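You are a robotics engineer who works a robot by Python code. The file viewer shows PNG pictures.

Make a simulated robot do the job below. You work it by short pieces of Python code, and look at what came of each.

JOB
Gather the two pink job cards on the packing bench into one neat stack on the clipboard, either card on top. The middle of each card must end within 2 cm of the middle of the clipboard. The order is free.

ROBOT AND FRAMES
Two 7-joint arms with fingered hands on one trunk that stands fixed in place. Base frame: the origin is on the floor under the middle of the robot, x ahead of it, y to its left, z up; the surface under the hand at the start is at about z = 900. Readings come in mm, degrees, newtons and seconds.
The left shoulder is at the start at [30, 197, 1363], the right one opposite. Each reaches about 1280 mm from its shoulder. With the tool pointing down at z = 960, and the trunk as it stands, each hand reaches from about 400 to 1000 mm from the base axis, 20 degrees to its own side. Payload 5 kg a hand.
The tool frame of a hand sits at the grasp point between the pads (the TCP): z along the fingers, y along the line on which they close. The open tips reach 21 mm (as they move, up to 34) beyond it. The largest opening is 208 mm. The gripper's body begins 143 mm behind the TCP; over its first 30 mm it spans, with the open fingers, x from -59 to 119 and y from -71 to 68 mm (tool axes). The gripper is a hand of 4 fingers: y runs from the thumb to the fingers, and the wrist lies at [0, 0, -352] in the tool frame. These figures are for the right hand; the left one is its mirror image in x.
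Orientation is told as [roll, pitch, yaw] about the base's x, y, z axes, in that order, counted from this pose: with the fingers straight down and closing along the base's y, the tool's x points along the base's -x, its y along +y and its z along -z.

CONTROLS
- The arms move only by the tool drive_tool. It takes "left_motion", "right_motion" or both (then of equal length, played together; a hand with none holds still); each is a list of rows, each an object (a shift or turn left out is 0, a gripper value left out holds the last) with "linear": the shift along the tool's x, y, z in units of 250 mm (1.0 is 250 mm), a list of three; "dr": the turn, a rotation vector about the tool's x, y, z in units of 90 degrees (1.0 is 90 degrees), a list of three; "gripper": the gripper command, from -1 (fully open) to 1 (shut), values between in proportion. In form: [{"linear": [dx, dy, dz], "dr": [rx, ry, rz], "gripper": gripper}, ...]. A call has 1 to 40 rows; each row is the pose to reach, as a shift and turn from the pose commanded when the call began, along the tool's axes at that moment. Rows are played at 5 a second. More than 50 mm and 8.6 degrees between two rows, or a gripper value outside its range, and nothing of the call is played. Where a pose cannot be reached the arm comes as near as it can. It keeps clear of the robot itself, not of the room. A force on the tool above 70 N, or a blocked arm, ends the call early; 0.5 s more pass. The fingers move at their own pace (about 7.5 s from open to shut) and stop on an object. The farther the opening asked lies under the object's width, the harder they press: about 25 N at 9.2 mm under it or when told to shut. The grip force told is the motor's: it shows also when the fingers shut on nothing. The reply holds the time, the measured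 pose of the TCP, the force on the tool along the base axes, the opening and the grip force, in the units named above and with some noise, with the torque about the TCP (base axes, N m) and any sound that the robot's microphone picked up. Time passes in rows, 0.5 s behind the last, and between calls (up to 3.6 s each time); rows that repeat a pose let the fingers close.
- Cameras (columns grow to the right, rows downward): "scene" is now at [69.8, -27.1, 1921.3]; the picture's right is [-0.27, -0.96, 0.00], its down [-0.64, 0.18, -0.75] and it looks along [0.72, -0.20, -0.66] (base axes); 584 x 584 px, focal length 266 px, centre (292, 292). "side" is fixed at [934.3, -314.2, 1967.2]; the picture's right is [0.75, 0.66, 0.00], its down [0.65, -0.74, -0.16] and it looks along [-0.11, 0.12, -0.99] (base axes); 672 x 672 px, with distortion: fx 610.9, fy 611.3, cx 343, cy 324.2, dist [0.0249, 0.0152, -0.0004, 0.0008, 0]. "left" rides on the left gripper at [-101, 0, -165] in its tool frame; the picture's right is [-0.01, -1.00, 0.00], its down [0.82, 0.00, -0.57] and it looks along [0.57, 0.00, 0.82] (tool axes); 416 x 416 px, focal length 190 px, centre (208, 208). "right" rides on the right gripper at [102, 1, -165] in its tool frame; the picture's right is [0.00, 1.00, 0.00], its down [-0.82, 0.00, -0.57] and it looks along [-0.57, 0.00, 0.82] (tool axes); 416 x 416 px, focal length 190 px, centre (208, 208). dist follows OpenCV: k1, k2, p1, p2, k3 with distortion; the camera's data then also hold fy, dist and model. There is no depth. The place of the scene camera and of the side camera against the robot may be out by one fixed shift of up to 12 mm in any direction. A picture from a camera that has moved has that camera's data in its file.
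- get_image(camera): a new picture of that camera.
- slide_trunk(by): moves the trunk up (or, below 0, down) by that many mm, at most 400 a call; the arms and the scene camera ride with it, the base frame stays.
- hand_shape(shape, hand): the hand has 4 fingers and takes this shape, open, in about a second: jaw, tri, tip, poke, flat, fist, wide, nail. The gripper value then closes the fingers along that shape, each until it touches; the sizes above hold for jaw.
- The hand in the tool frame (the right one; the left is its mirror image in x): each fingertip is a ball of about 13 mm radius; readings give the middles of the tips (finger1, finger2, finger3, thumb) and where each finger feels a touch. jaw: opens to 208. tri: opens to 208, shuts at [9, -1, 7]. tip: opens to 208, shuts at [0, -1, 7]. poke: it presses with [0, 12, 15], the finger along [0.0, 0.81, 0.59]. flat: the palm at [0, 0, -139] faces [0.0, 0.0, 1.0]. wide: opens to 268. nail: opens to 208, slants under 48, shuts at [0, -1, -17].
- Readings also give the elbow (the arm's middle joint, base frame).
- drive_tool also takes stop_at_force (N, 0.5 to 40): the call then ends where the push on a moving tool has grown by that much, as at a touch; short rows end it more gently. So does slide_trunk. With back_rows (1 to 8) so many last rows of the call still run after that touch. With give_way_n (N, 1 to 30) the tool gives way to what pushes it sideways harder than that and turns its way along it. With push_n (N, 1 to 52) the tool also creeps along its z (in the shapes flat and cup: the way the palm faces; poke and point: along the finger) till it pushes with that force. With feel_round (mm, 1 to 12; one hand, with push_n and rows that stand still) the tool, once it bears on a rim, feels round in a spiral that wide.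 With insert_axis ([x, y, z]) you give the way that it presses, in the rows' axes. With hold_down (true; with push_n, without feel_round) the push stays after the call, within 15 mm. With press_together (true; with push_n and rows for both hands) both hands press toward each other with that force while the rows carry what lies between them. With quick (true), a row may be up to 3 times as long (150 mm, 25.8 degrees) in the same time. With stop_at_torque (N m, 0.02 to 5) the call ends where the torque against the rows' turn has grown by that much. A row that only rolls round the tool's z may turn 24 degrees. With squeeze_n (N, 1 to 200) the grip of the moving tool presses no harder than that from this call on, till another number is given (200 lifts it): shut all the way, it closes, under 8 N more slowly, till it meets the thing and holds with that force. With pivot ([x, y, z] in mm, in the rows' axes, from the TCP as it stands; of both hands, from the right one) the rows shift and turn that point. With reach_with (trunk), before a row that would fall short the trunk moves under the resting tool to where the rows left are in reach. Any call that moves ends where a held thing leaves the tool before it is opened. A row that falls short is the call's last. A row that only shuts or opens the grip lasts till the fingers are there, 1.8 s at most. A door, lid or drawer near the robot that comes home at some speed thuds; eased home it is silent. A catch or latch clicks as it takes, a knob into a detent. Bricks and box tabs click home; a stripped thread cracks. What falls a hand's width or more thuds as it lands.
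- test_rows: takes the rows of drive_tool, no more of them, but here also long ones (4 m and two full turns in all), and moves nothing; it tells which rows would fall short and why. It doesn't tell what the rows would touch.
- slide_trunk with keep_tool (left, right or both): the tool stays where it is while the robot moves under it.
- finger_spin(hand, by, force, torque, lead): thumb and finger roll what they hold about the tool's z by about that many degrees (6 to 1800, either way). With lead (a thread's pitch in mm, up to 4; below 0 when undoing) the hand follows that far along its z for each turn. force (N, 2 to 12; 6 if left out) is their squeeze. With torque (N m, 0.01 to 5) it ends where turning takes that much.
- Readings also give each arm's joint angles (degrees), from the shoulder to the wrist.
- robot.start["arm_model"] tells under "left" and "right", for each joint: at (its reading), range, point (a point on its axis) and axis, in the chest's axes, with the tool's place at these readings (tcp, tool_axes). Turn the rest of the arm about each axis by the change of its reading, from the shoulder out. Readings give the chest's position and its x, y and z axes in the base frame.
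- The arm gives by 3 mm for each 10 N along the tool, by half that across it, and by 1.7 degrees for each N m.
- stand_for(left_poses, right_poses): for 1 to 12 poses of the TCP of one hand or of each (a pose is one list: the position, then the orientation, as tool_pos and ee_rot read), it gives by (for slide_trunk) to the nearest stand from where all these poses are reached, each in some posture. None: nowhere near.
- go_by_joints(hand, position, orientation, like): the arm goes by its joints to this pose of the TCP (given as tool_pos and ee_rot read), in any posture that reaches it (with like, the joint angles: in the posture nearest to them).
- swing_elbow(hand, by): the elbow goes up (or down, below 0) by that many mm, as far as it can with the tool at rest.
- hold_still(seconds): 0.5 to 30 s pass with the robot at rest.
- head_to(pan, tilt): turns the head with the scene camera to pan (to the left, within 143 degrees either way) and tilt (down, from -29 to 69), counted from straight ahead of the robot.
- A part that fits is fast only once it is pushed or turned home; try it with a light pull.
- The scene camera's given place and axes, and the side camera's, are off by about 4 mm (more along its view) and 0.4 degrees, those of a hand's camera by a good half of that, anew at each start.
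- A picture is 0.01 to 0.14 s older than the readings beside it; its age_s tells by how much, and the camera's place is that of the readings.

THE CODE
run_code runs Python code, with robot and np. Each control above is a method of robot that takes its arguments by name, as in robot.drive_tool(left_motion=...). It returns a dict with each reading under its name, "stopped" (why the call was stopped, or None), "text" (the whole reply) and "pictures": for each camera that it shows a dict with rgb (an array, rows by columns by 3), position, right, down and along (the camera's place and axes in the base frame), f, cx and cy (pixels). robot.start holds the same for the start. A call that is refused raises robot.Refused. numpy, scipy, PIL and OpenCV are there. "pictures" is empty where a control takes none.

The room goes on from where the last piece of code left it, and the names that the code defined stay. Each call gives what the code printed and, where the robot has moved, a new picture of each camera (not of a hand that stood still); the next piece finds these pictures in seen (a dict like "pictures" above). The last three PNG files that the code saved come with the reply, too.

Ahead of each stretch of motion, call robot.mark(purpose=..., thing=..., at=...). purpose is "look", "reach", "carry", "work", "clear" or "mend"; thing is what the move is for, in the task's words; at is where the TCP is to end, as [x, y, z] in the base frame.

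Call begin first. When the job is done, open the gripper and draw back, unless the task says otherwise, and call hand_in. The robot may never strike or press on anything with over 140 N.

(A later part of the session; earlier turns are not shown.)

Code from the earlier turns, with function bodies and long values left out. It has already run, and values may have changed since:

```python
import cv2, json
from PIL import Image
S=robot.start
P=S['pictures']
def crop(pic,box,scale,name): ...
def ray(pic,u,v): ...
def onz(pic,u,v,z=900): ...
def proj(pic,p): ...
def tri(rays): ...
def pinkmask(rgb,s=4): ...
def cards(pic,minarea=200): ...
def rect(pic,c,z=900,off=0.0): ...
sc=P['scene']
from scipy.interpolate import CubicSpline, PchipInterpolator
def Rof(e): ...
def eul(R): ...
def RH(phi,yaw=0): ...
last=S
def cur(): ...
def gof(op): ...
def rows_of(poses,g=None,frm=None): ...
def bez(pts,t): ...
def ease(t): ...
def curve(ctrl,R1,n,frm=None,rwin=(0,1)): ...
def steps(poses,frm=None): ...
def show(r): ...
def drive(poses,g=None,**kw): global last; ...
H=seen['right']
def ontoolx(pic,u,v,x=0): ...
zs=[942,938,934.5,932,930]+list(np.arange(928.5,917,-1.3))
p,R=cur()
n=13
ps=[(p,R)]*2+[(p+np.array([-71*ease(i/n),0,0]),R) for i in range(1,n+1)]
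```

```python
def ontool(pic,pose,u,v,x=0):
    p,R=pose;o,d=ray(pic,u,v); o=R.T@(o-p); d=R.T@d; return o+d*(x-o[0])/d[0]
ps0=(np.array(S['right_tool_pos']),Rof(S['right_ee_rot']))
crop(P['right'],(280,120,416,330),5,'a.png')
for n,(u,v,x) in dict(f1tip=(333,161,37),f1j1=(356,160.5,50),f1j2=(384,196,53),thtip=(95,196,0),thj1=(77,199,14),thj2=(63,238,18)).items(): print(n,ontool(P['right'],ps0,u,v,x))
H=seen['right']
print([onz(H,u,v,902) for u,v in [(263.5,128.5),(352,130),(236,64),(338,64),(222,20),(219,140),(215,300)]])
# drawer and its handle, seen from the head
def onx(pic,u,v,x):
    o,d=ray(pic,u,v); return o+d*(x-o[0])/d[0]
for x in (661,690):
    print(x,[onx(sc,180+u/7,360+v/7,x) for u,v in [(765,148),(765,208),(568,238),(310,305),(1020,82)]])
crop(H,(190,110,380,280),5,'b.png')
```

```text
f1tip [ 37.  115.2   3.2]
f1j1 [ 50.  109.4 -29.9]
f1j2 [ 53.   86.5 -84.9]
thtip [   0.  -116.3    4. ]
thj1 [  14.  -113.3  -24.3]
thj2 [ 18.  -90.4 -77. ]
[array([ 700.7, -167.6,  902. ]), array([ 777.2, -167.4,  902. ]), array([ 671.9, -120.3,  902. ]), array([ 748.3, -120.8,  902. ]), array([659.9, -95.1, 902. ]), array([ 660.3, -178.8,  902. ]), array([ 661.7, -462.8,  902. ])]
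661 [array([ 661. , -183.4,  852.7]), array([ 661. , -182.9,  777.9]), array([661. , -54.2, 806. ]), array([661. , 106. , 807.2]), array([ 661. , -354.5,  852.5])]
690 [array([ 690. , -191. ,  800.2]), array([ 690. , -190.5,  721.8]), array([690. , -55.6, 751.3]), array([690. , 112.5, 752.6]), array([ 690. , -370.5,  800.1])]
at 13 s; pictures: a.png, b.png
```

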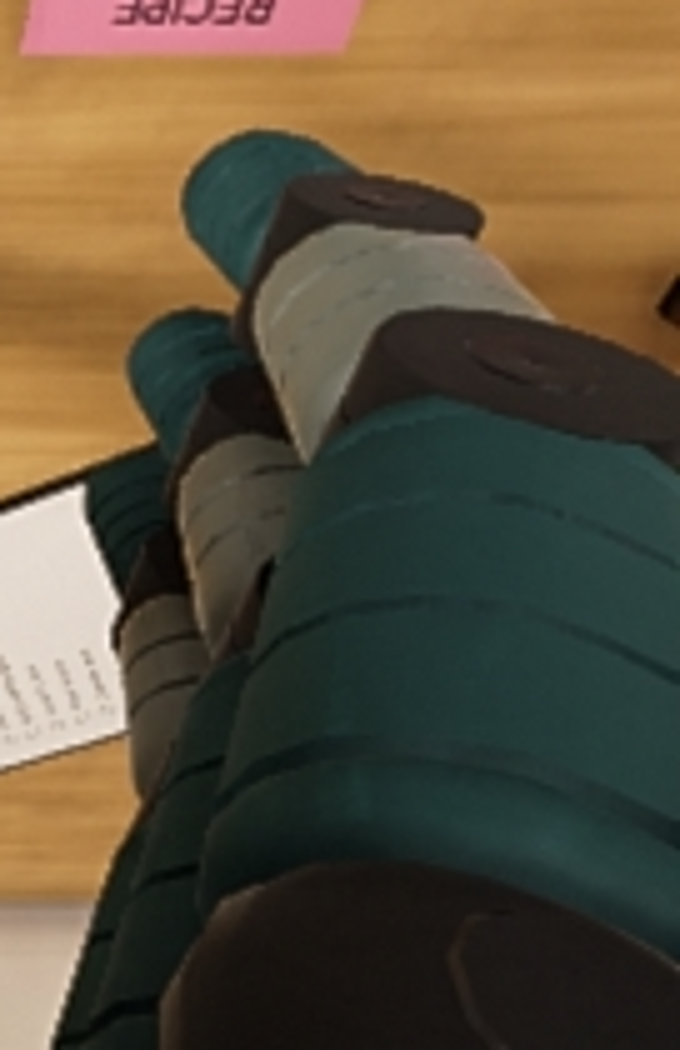

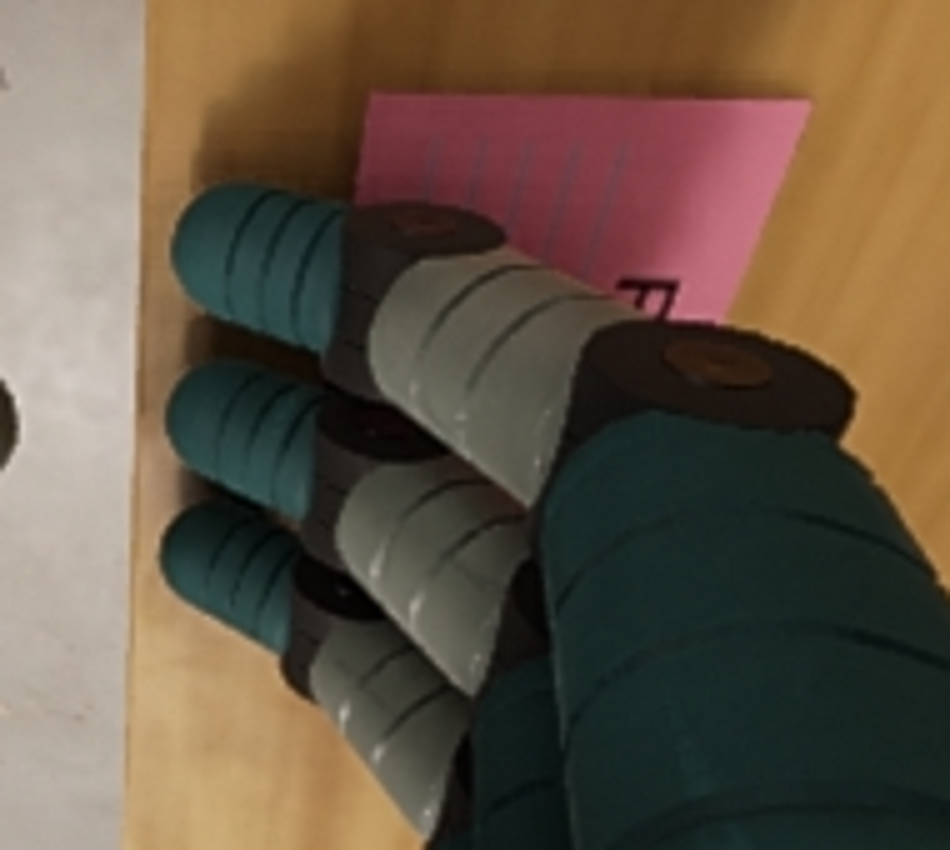

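```python
ZS=902.5; XE=660.5
def fing(op): return np.array([0,13+op/2,8.])
def thumb(op): return np.array([0,-15-op/2,6.])
def clear(c,rad):  # distance of a ball from the bench top slab
    dx=max(XE-c[0],0); dz=max(c[2]-ZS,852-c[2],0); return np.hypot(dx,dz)-rad
p,R=cur(); f0=p+R@fing(30.5); print(f0)
n=23; ps=[]
hz=PchipInterpolator([0,0.15,0.4,0.75,1],[f0[2],f0[2]+15,f0[2]+22,f0[2]+19,ZS+13+7])
for i in range(1,n+1):
    t=i/n; op=30.5+(125-30.5)*np.clip((t-0.08)/0.87,0,1)
    phi=96+(42-96)*ease((t-0.05)/0.85); Ri=RH(phi)
    fx=f0[0]+(743-f0[0])*ease((t-0.1)/0.9)
    q=np.array([fx,-231,float(hz(t))])-Ri@fing(op); ps.append((q,Ri))
    opf=min(125,30.5+30*i*0.2)
    print(i,q,round(phi),round(op),'clear slow/fast',[round(clear(q+Ri@fn(o),rd)) for o in (op,opf) for fn,rd in ((fing,13),(thumb,15))])
print(steps(ps)); print(robot.test_rows(right_motion=rows_of(ps))['text'])
```

```text
[ 681.  -231.8  915.2]
1 [ 653.8 -231.   931.6] 96 30 clear slow/fast [5, 31, 5, 33]
2 [ 653.3 -231.   936.3] 96 31 clear slow/fast [10, 34, 9, 39]
3 [ 651.  -231.   939.6] 95 36 clear slow/fast [14, 40, 13, 45]
4 [ 649.3 -231.   941. ] 93 41 clear slow/fast [16, 43, 15, 49]
5 [ 648.3 -231.   941.5] 91 45 clear slow/fast [18, 45, 18, 52]
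6 [ 647.9 -231.   941.2] 88 50 clear slow/fast [19, 46, 20, 53]
7 [ 648.1 -231.   940. ] 84 55 clear slow/fast [20, 46, 21, 53]
8 [ 649.  -231.   937.9] 81 60 clear slow/fast [21, 44, 23, 52]
9 [ 650.5 -231.   934.8] 77 64 clear slow/fast [22, 42, 24, 51]
10 [ 652.6 -231.   930.8] 73 69 clear slow/fast [22, 39, 25, 49]
11 [ 655.3 -231.   926.4] 69 74 clear slow/fast [22, 36, 26, 47]
12 [ 658.5 -231.   921.6] 65 78 clear slow/fast [21, 33, 26, 44]
13 [ 662.1 -231.   916.6] 61 83 clear slow/fast [21, 30, 27, 41]
14 [ 666.  -231.   911.5] 57 88 clear slow/fast [21, 25, 28, 37]
15 [ 670.1 -231.   906.3] 53 93 clear slow/fast [20, 21, 28, 32]
16 [ 674.2 -231.   901.4] 50 97 clear slow/fast [20, 16, 28, 27]
17 [ 678.1 -231.   896.6] 47 102 clear slow/fast [19, 12, 27, 22]
18 [ 681.4 -231.   892.1] 45 107 clear slow/fast [18, 11, 24, 20]
19 [ 684.1 -231.   887.4] 43 112 clear slow/fast [17, 14, 22, 21]
20 [ 685.8 -231.   882.8] 42 116 clear slow/fast [15, 19, 18, 23]
21 [ 686.3 -231.   878.5] 42 121 clear slow/fast [12, 24, 14, 26]
22 [ 686.1 -231.   874.5] 42 125 clear slow/fast [10, 30, 10, 30]
23 [ 686.5 -231.   871.7] 42 125 clear slow/fast [7, 32, 7, 32]
(np.float64(6.55211365876184), np.float64(4.131776865850783))
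every row is in reach
right fingertips at the last pose, as now bent (base frame): [[710.0, -193.0, 885.0], [709.0, -230.0, 885.0], [709.0, -267.0, 885.0], [669.0, -230.0, 844.0]]
at 13 s; pictures: scene, side
```

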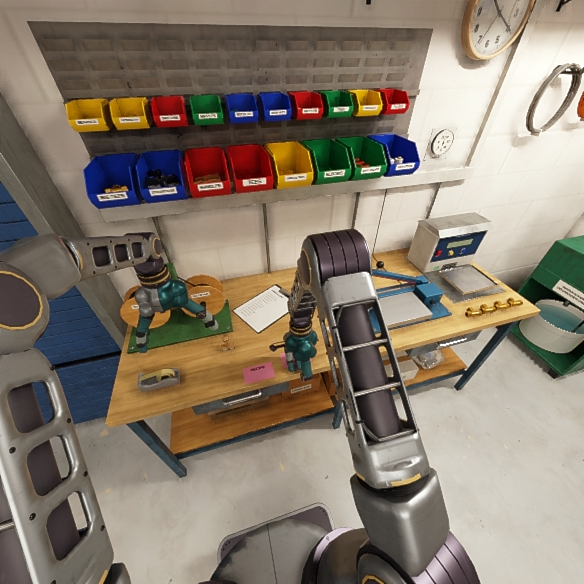

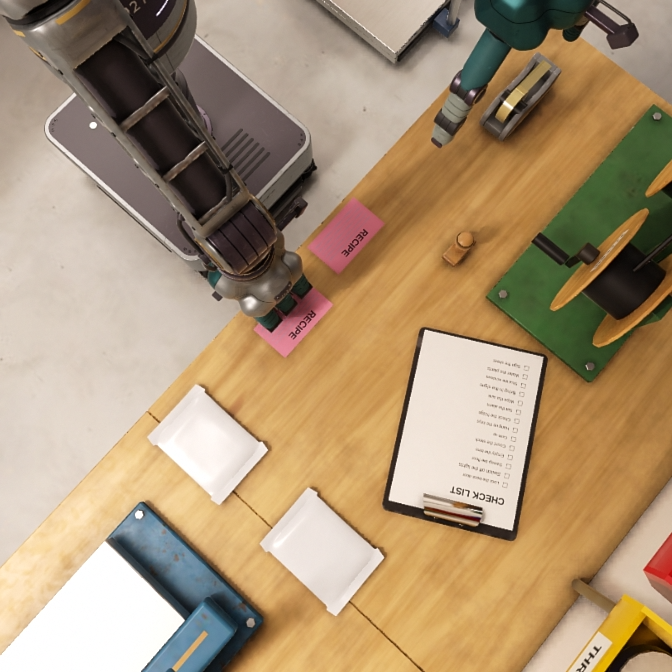

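```python
robot.mark(purpose='mend',thing='right pink job card',at=list(ps[-1][0]))
r=drive(ps,[gof(30)]+[gof(125)]*(len(ps)-1))
def tipsw():
    p,R=cur(); return np.array([p+R@np.array(t) for t in last['right_fingertips']])
print(tipsw())
```

```text
stopped: None
time_s: 17.8
right_tool_pos: [685.0, -229.7, 869.5]
right_ee_rot: [47.6, 0.1, -90.3]
right_ft_force: [-0.1, -0.3, 0.1]
right_ft_torque: [0.05, 0.0, 0.03]
right_opening: 124.9
right_grasp_force: 0.0
right_shape: jaw
right_fingertips: [[36.8, 75.0, 9.1], [0.4, 75.4, 8.8], [-36.7, 75.1, 9.2], [-0.2, -77.5, 5.9]]
right_joint angles: [-3.8, 61.1, -20.4, 130.4, -3.2, -59.8, -3.7]
right_elbow: [470.7, -251.7, 1552.4]
right joints allow a turn about the tool's z of: [310.0, -250.0]
trunk travel left (down, up): [-215.0, 275.0]
chest position: [6.3, 1.0, 1360.9]
[[ 742.5 -193.3  918.8]
 [ 742.3 -229.7  919.2]
 [ 742.2 -266.8  918.7]
 [ 637.1 -229.5  808.3]]
at 18 s; pictures: scene, right, side
```

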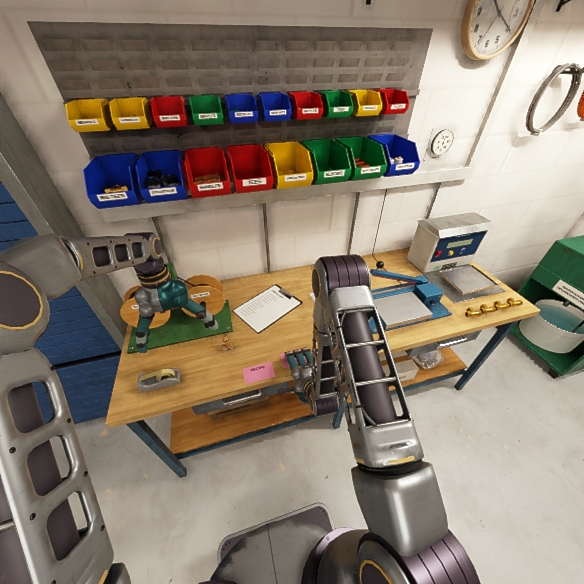

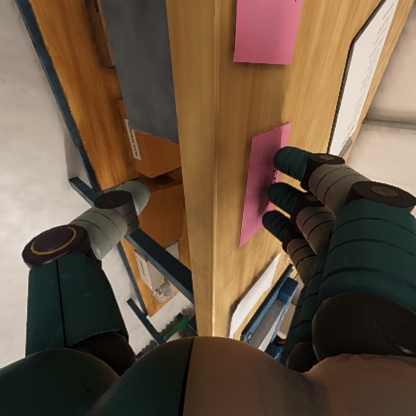

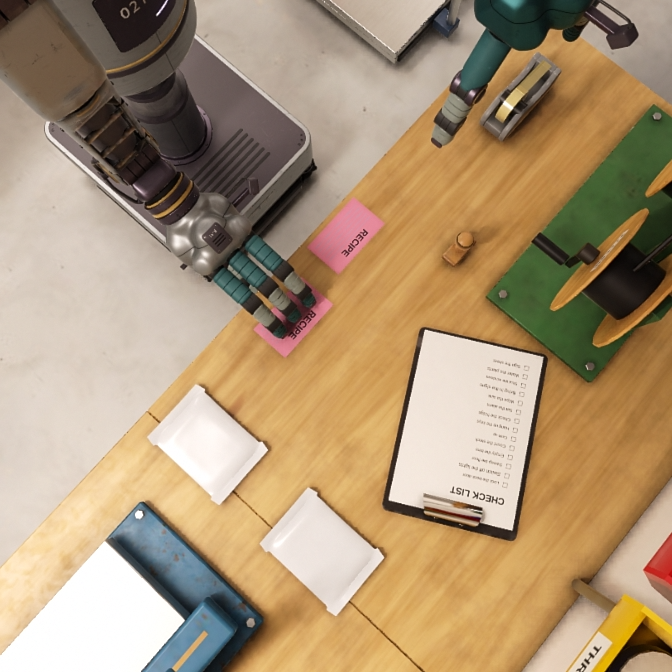

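```python
p,R=cur(); pB0=p.copy()
robot.mark(purpose='work',thing='right pink job card',at=list(p+[-71,0,-5]))
ps=[(p+np.array([dx,0,dz]),R) for dx,dz in [(0,-1),(0,-1.5),(0,-1.5),(0,-1.5),(-1.5,-1.5),(-5,-1.5),(-10,-1.5),(-15,-1.5)]]
try:
    r=drive(ps,push_n=4,insert_axis=(R.T@np.array([0,0,-1.])).tolist()); print(tipsw())
except robot.Refused as e: print('refused',e)
```

```text
stopped: None
time_s: 19.9
right_tool_pos: [669.5, -230.3, 863.4]
right_ee_rot: [47.9, 0.0, -90.4]
right_ft_force: [1.5, -0.2, 3.8]
right_ft_torque: [0.04, -0.17, 0.01]
right_opening: 126.7
right_grasp_force: 0.0
right_shape: jaw
right_fingertips: [[38.0, 75.8, 9.4], [-0.1, 75.8, 7.6], [-37.0, 75.9, 9.0], [-0.2, -77.5, 5.9]]
right_touch: [[36.6, 67.6, 15.7], [-0.8, 68.4, 15.7], [-37.1, 67.4, 15.9], -]
right_joint angles: [-3.1, 62.5, -20.3, 131.6, -3.5, -62.7, -3.8]
right_elbow: [472.7, -251.6, 1539.9]
right joints allow a turn about the tool's z of: [300.0, -250.0]
trunk travel left (down, up): [-215.0, 275.0]
chest position: [6.1, 1.1, 1360.9]
[[ 727.6 -192.7  913.3]
 [ 726.  -230.8  914.5]
 [ 726.8 -267.7  913.7]
 [ 621.9 -230.2  801.9]]
at 20 s; pictures: scene, right, side
```

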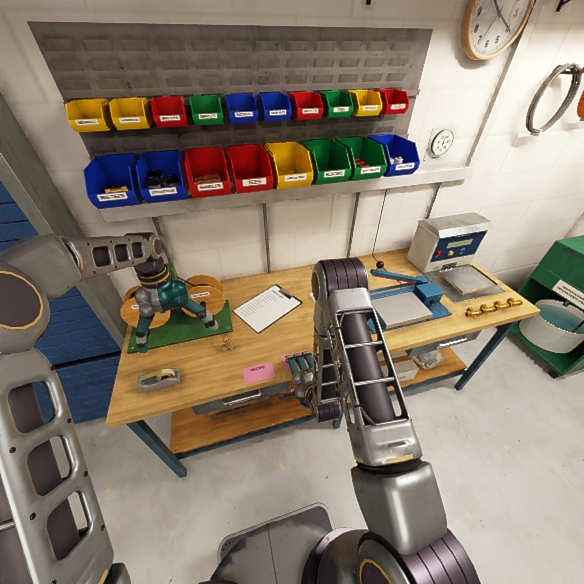

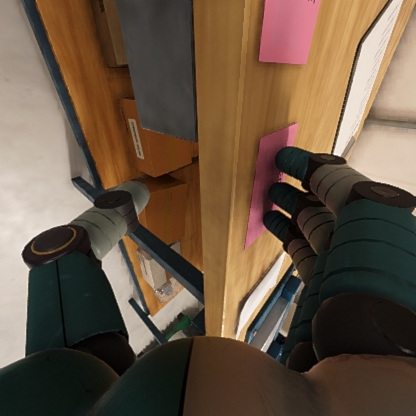

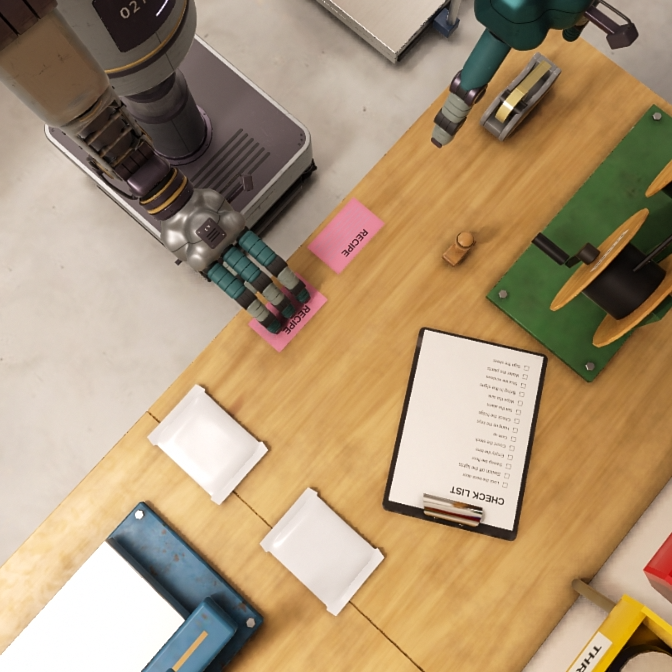

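```python
ZS=901
def pinkpts(pic,z=901,box=None):
    s=4;m=cv2.morphologyEx(pinkmask(pic['rgb'],s),cv2.MORPH_OPEN,np.ones((7,7)))
    cs,_=cv2.findContours(m,cv2.RETR_EXTERNAL,cv2.CHAIN_APPROX_NONE)
    W=np.array([onz(pic,u,v,z) for c in cs if cv2.contourArea(c)>300 for u,v in ((c[::2,0,:]+0.5)/s)])
    if box: W=W[(W[:,0]>box[0])&(W[:,0]<box[1])&(W[:,1]>box[2])&(W[:,1]<box[3])]
    return W
W=pinkpts(seen['side'],box=(600,800,-320,-145)); print('far edge',W[:,0].max())
p,R=cur(); n=10
robot.mark(purpose='work',thing='right pink job card',at=list(p+[-55.5,0,0]))
ps=[(p+np.array([-55.5*ease(i/n),0,0]),R) for i in range(1,n+1)]
r=drive(ps,push_n=4,insert_axis=(R.T@np.array([0,0,-1.])).tolist()); print(tipsw())
W=pinkpts(r['pictures']['side'],box=(600,800,-320,-145)); print(W.min(0),W.max(0),cv2.minAreaRect(W[:,:2].astype(np.float32)))
```

```text
far edge 767.7345714053381
stopped: None
time_s: 22.4
right_tool_pos: [614.4, -230.2, 864.6]
right_ee_rot: [48.0, 0.1, -90.4]
right_ft_force: [2.3, -0.8, 4.3]
right_ft_torque: [0.0, -0.19, -0.02]
right_opening: 125.3
right_grasp_force: 0.1
right_shape: jaw
right_fingertips: [[37.5, 74.9, 8.8], [0.2, 75.1, 7.8], [-37.0, 75.9, 9.0], [-0.2, -77.5, 5.9]]
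right_touch: [[37.2, 67.5, 15.5], [-0.2, 67.3, 16.2], [-36.8, 66.6, 16.0], -]
right_joint angles: [-1.8, 64.0, -20.4, 137.8, -4.2, -70.8, -4.3]
right_elbow: [474.8, -256.2, 1525.0]
right joints allow a turn about the tool's z of: [310.0, -250.0]
trunk travel left (down, up): [-215.0, 275.0]
chest position: [5.9, 1.1, 1360.9]
[[ 671.3 -193.2  914.4]
 [ 670.4 -230.5  915.2]
 [ 671.6 -267.7  914.9]
 [ 566.9 -230.   803.1]]
Traceback (most recent call last):
  File "code12", line 14, in <module>
    W=pinkpts(r['pictures']['side'],box=(600,800,-320,-145)); print(W.min(0),W.max(0),cv2.minAreaRect(W[:,:2].astype(np.float32)))
              ~~~~~~~~~~~~~^^^^^^^^
KeyError: 'side'
at 22 s; pictures: scene, right, side
```

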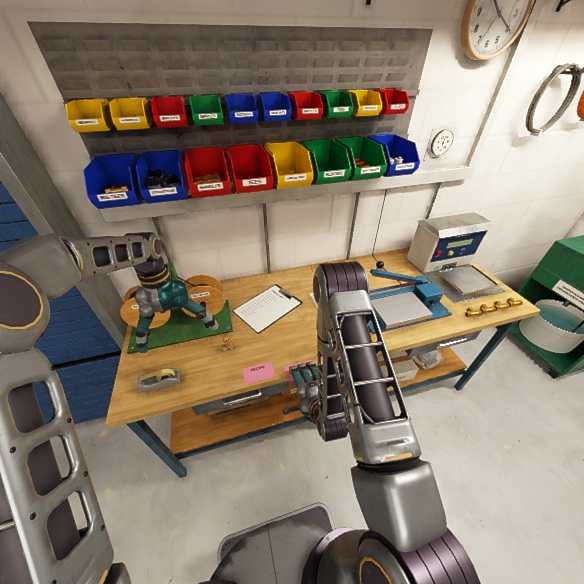

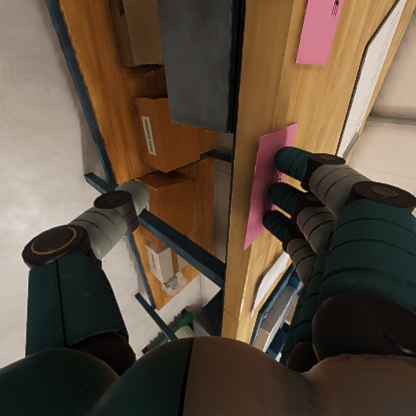

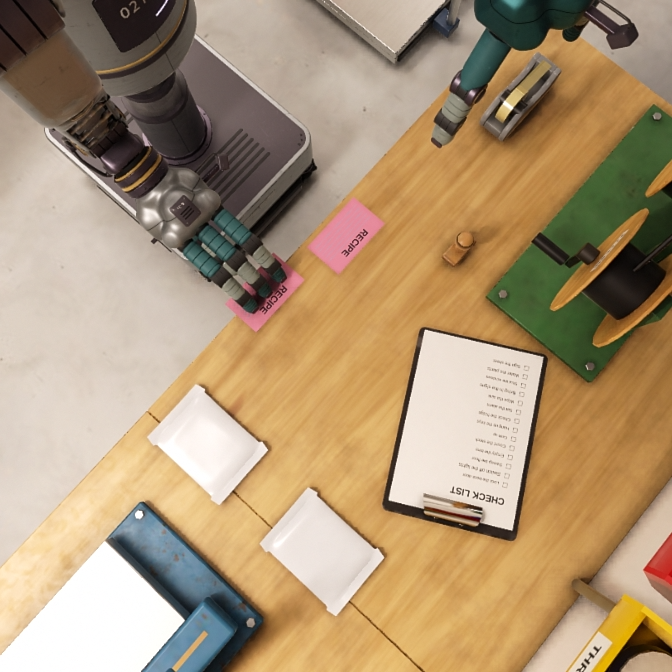

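```python
W=pinkpts(seen['side'],box=(600,800,-320,-145)); print(W.min(0),W.max(0),cv2.minAreaRect(W[:,:2].astype(np.float32)))
H=seen['right']
crop(H,(200,100,340,280),6,'a.png'); crop(seen['side'],(200,230,330,360),7,'b.png')
for z in (900,901.5,903):
    print(z,[onz(H,u,v,z) for u,v in [(259,137.5),(297.5,123),(244.5,249.5),(296,64),(325,64)]])
im=cv2.resize(H['rgb'],None,fx=3,fy=3,interpolation=cv2.INTER_CUBIC).copy()
for y in np.arange(-500,-90,15):
    for z in (901,852):
        u,v=proj(H,[661,y,z]); cv2.circle(im,(int(u*3),int(v*3)),2,(0,0,255),-1)
Image.fromarray(im[:1100,450:1150]).save('c.png')
```

```text
[ 634.7 -294.8  901. ] [ 712.5 -165.5  901. ] ((673.9652709960938, -230.23980712890625), (129.27149963378906, 77.29788208007812), 89.38658142089844)
900 [array([ 635.7, -169.4,  900. ]), array([ 716.9, -170.8,  900. ]), array([ 638.9, -301.6,  900. ]), array([ 680.2, -121.6,  900. ]), array([ 756.3, -120. ,  900. ])]
901.5 [array([ 632.8, -168.5,  901.5]), array([ 712.4, -170. ,  901.5]), array([ 635.9, -298.1,  901.5]), array([ 676.4, -121.7,  901.5]), array([ 751. , -120.1,  901.5])]
903 [array([ 629.9, -167.7,  903. ]), array([ 707.9, -169.1,  903. ]), array([ 633. , -294.6,  903. ]), array([ 672.6, -121.8,  903. ]), array([ 745.7, -120.3,  903. ])]
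at 22 s; pictures: a.png, b.png, c.png
```

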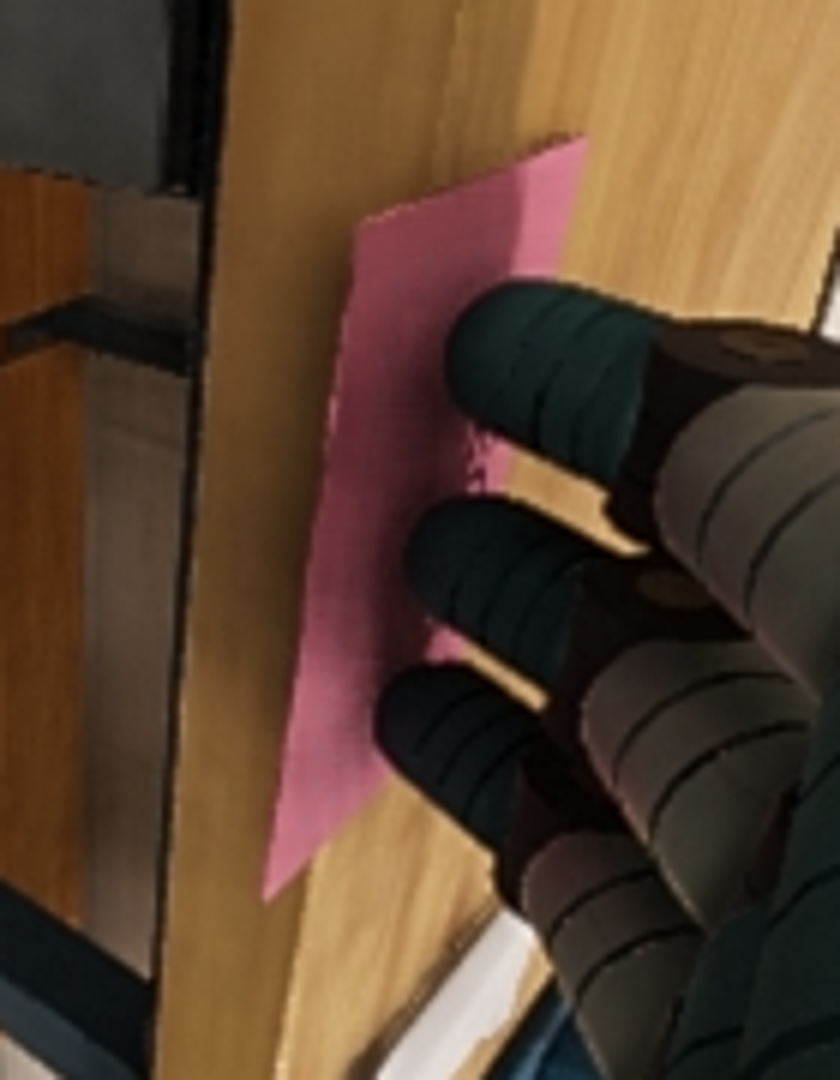

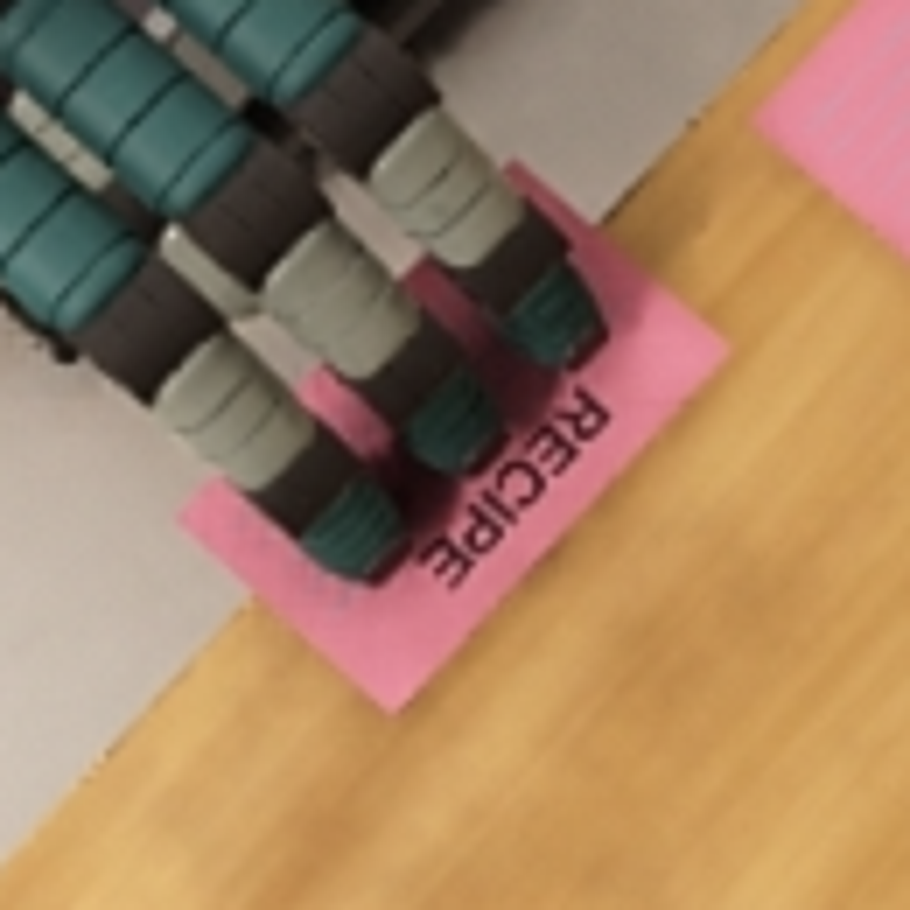

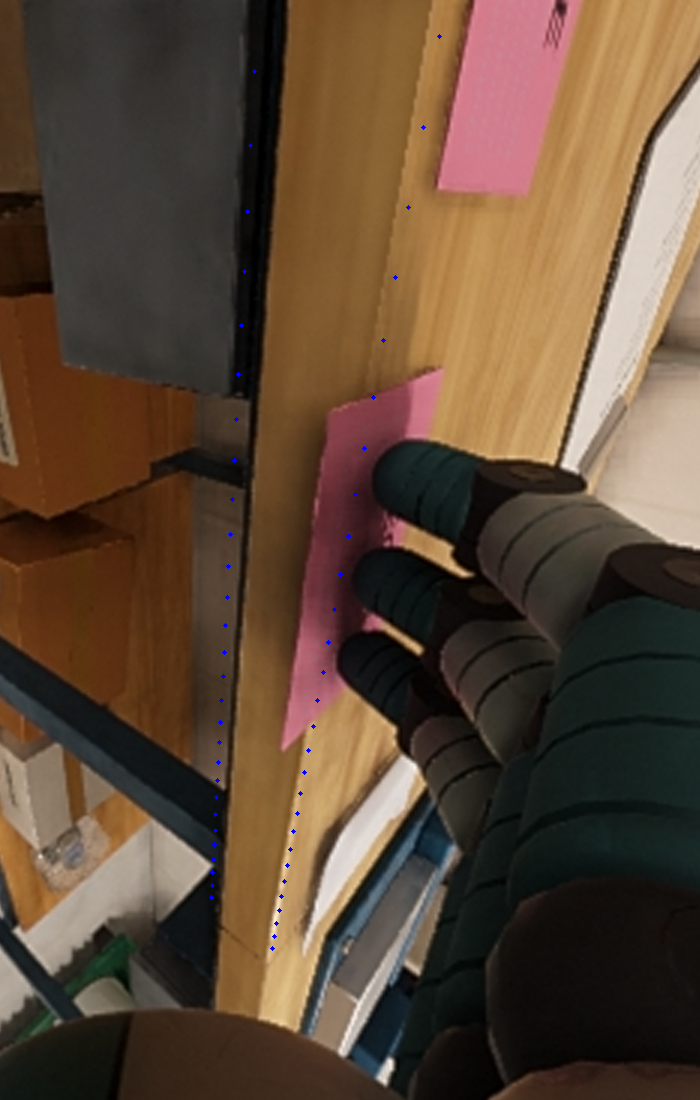

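```python
XE=661.5
def to_pinch(T,op0,phi0,phi1=15,op1=24,n=20,yaw=0):
    p,R=cur(); f0=p+R@fing(op0); f1=np.array(T)+RH(phi1,yaw)@fing(op1); ps=[]; gs=[]
    hz=PchipInterpolator([0,2.5/n,0.5,1],[f0[2],f0[2]+9,f1[2]+2,f1[2]])
    for i in range(1,n+1):
        t=i/n; s=np.clip((i-1)/(n-1),0,1); op=op0+(op1-op0)*s
        Ri=RH(phi0+(phi1-phi0)*ease(s),yaw*ease(s))
        f=f0+(f1-f0)*ease((i-2)/(n-2)); f[2]=hz(t)
        ps.append((f-Ri@fing(op),Ri)); gs.append(gof(op))
    print('thumb clearance',min(clear(q+Ri@thumb((1-g)*104),15) for (q,Ri),g in zip(ps,gs)),steps(ps))
    return ps,gs
T=[640.6,-231,902.8]
ps,gs=to_pinch(T,125,42)
t=robot.test_rows(right_motion=rows_of(ps))['text']; print(t)
if t.startswith('every row'):
    robot.mark(purpose='reach',thing='right pink job card',at=T)
    r=drive(ps,gs); print(tipsw())
```

```text
thumb clearance 7.092559260033681 (np.float64(5.718860195362483), np.float64(2.1296107304271716))
every row is in reach
right fingertips at the last pose, as now bent (base frame): [[668.0, -194.0, 970.0], [668.0, -231.0, 970.0], [670.0, -268.0, 971.0], [626.0, -231.0, 823.0]]
stopped: None
time_s: 26.9
right_tool_pos: [640.5, -232.5, 899.9]
right_ee_rot: [74.4, -0.3, -89.9]
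right_ft_force: [0.1, 0.1, -1.1]
right_ft_torque: [0.01, -0.01, 0.01]
right_opening: 27.0
right_grasp_force: 0.9
right_shape: jaw
right_fingertips: [[36.9, 26.5, 8.3], [-0.1, 27.3, 7.3], [-37.3, 25.9, 7.8], [-0.3, -28.0, 5.8]]
right_joint angles: [5.2, 79.6, -19.4, 131.9, -8.2, -108.2, -5.8]
right_elbow: [507.4, -266.2, 1387.3]
right joints allow a turn about the tool's z of: [290.0, -230.0]
trunk travel left (down, up): [-215.0, 275.0]
chest position: [6.1, 1.0, 1360.9]
[[ 655.6 -195.5  923. ]
 [ 654.9 -232.4  924.2]
 [ 655.  -269.7  922.9]
 [ 638.6 -233.   871.4]]
at 27 s; pictures: scene, right, side
```

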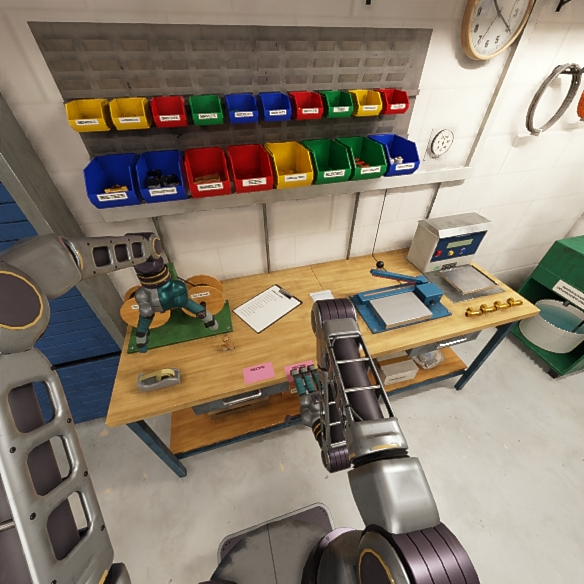

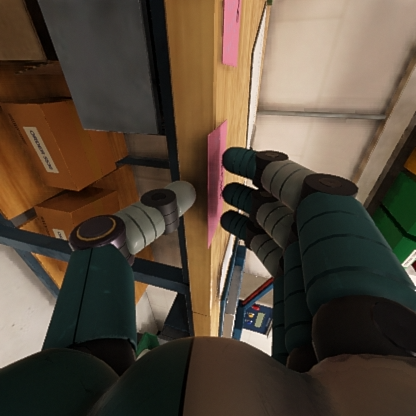

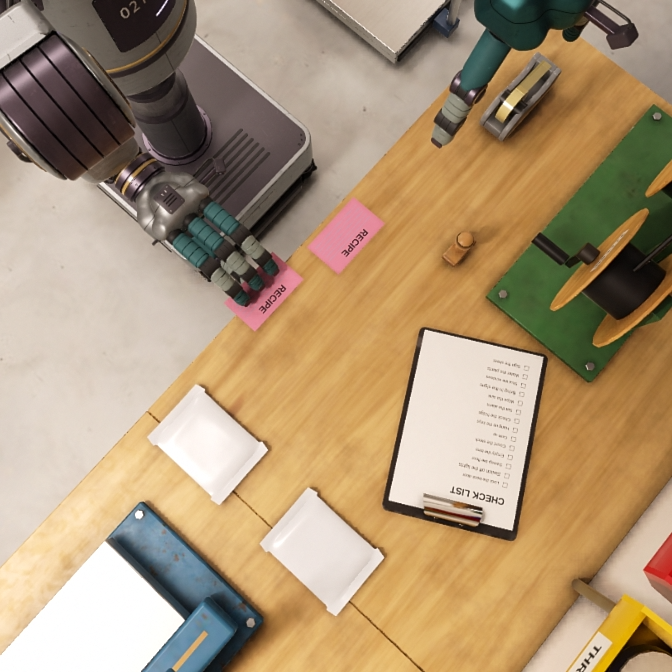

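```python
p,R=cur(); T=np.array([640.5,-231.5,903.3])
robot.mark(purpose='reach',thing='right pink job card',at=list(T))
ps=[(p+(T-p)*s,R) for s in (0.5,1,1)]
r=drive(ps,[gof(20),gof(14),1],squeeze_n=10); print(tipsw())
```

```text
stopped: None
time_s: 28.7
right_tool_pos: [641.5, -230.9, 904.1]
right_ee_rot: [74.5, -0.3, -89.9]
right_ft_force: [0.9, -0.6, 1.9]
right_ft_torque: [0.01, -0.08, 0.0]
right_opening: 2.2
right_grasp_force: 9.5
right_shape: jaw
right_fingertips: [[37.0, 12.0, 9.2], [-0.3, 12.4, 8.1], [-37.1, 11.6, 7.5], [-0.7, -15.6, 5.4]]
right_touch: [[36.6, 2.1, 11.5], [0.4, 2.7, 10.6], [-37.7, 2.1, 10.6], [0.1, -3.0, 0.8]]
right_joint angles: [5.0, 79.2, -19.3, 132.3, -8.1, -108.3, -5.9]
right_elbow: [506.2, -263.8, 1388.9]
right joints allow a turn about the tool's z of: [290.0, -230.0]
trunk travel left (down, up): [-215.0, 275.0]
chest position: [6.1, 1.0, 1360.9]
[[ 653.5 -193.8  913. ]
 [ 652.6 -231.1  913.9]
 [ 651.9 -267.9  913.5]
 [ 642.5 -231.7  887.6]]
at 29 s; pictures: scene, right, side
```

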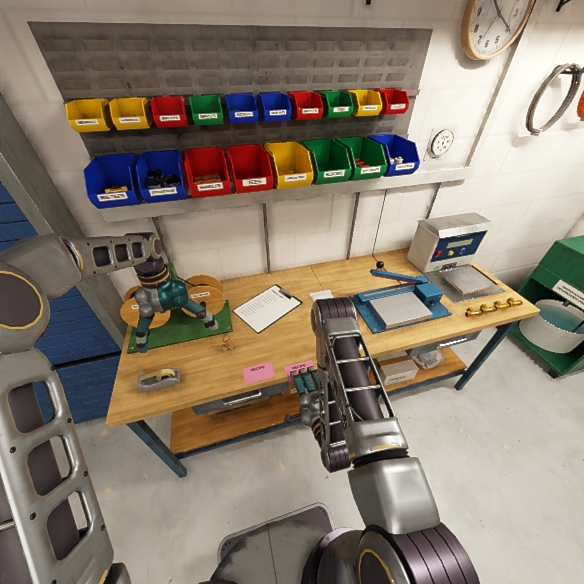

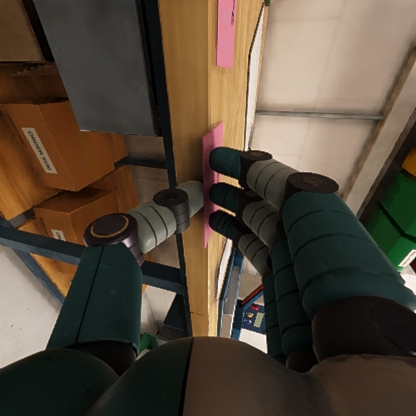

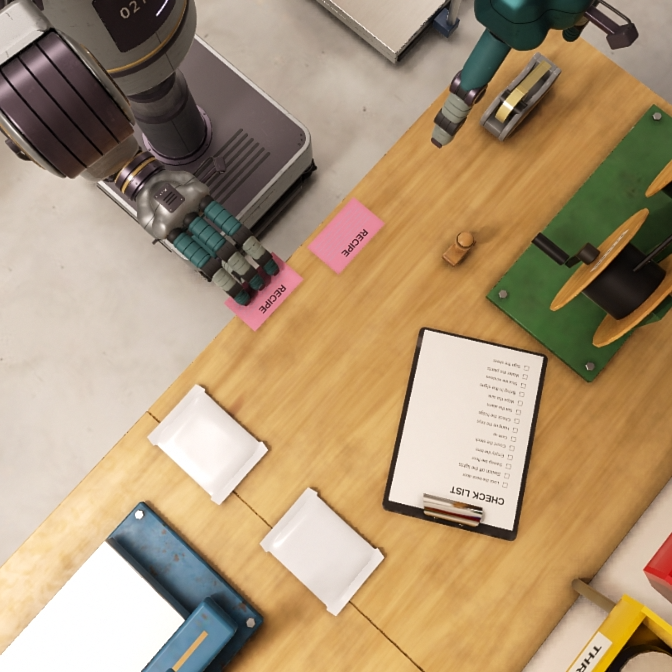

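```python
C=np.array([1094.5,-180.5,905.]); YAW=28.2
u=np.array([np.cos(np.radians(YAW)),np.sin(np.radians(YAW)),0]); w=np.array([-u[1],u[0],0]); ez=np.array([0,0,1.])
RP=RH(48,YAW)
Tpl=C+38*u-RP@np.array([0,-4,67.]); Th=Tpl+[0,0,24]
p,R=cur()
ps=curve([p+[0,0,110],p+[60,0,170],Th+[-60,-15,70],Th],RP,27,rwin=(0.15,0.92))
print(Tpl,steps(ps)); print(np.array([q for q,_ in ps[:8]]))
t=robot.test_rows(right_motion=rows_of(ps))['text']; print(t)
if t.startswith('every row'):
    robot.mark(purpose='carry',thing='right pink job card',at=list(Tpl))
    r=drive(ps)
```

```text
[1091.1 -182.3  957.5] (np.float64(37.92995783777905), np.float64(3.0753943019954653))
[[ 641.5 -230.9  905.9]
 [ 641.6 -230.9  910.9]
 [ 642.  -230.9  918.8]
 [ 642.9 -230.9  929.1]
 [ 645.  -230.8  941.2]
 [ 648.7 -230.7  954.6]
 [ 654.8 -230.3  968.6]
 [ 664.  -229.8  982.6]]
every row is in reach
right fingertips at the last pose, as now bent (base frame): [[1086.0, -142.0, 984.0], [1103.0, -175.0, 985.0], [1120.0, -208.0, 984.0], [1083.0, -186.0, 968.0]]
stopped: None
time_s: 34.9
right_tool_pos: [1092.2, -180.6, 982.7]
right_ee_rot: [42.4, 0.1, -61.7]
right_ft_force: [0.0, 0.0, 0.4]
right_ft_torque: [0.01, -0.01, 0.02]
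right_opening: 0.3
right_grasp_force: 9.9
right_shape: jaw
right_fingertips: [[37.0, 12.2, 7.8], [-0.7, 12.1, 7.6], [-37.1, 11.6, 7.5], [0.1, -14.3, 5.8]]
right_touch: [[37.0, 0.8, 7.3], [0.1, 0.4, 7.1], [-36.9, 1.1, 6.9], [0.2, -1.3, 6.3]]
right_joint angles: [-2.8, 71.9, -27.3, 53.7, -117.6, -30.8, 98.9]
right_elbow: [497.1, -234.4, 1473.6]
right joints allow a turn about the tool's z of: [70.0, -290.0]
trunk travel left (down, up): [-215.0, 275.0]
chest position: [6.8, -0.6, 1361.4]
at 35 s; pictures: scene, right, side
```

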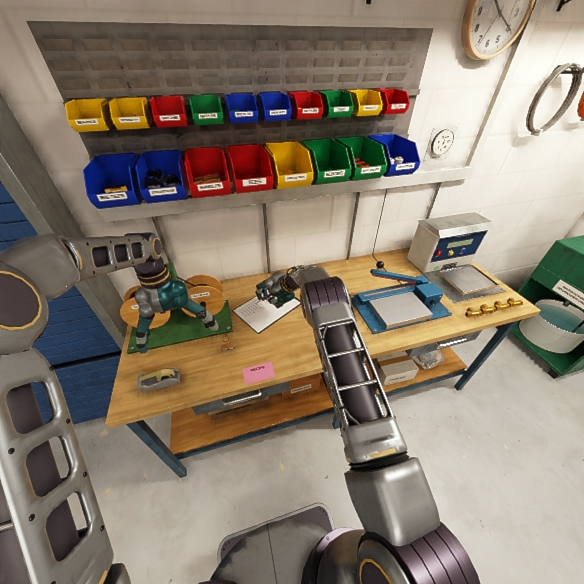

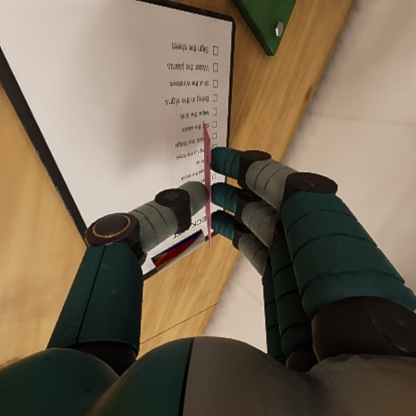

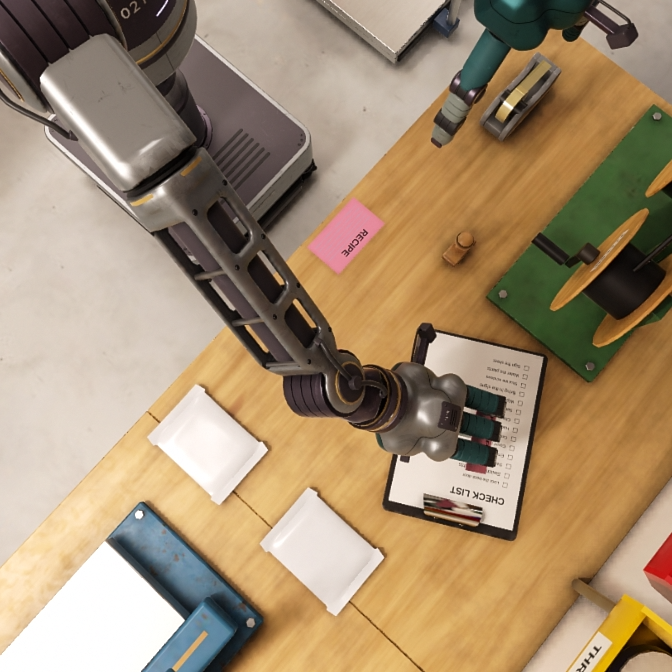

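```python
H=seen['right']; sd=seen['side']; p,R=cur()
def overlay(pic,polys,box,s,name):
    im=np.array(Image.fromarray(pic['rgb']).crop(box).resize(((box[2]-box[0])*s,(box[3]-box[1])*s),Image.BICUBIC))
    for poly,col in polys:
        for q in poly:
            a=(proj(pic,q)-box[:2])*s; cv2.circle(im,(int(a[0]),int(a[1])),3,col,-1)
    Image.fromarray(im).save(name)
cardT=[p+R@np.array(q) for q in [(63.5,1,-9),(63.5,-4,67),(-63.5,-4,67),(-63.5,1,-9)]]
board=[C+a*u+b*w for a in (-114,114) for b in np.linspace(-160,160,9)]+[C+a*u+b*w for a in (-57,0,57) for b in (-160,160)]+[C]
overlay(H,[(cardT,(0,0,255)),(board,(0,255,0))],(0,0,320,320),3,'a.png')
off=np.array([2.5,1.5,0])
overlay(sd,[([q+off for q in cardT],(0,0,255)),([q+off for q in board],(0,255,0))],(370,310,570,550),5,'b.png')
overlay(H,[(cardT,(0,0,255))],(160,110,260,260),7,'c.png')
print(np.array(cardT))
```

```text
[[1057.4 -127.2  990.1]
 [1099.2 -104.6  930.6]
 [1159.4 -216.4  930.4]
 [1117.6 -239.   989.9]]
at 35 s; pictures: a.png, b.png, c.png
```

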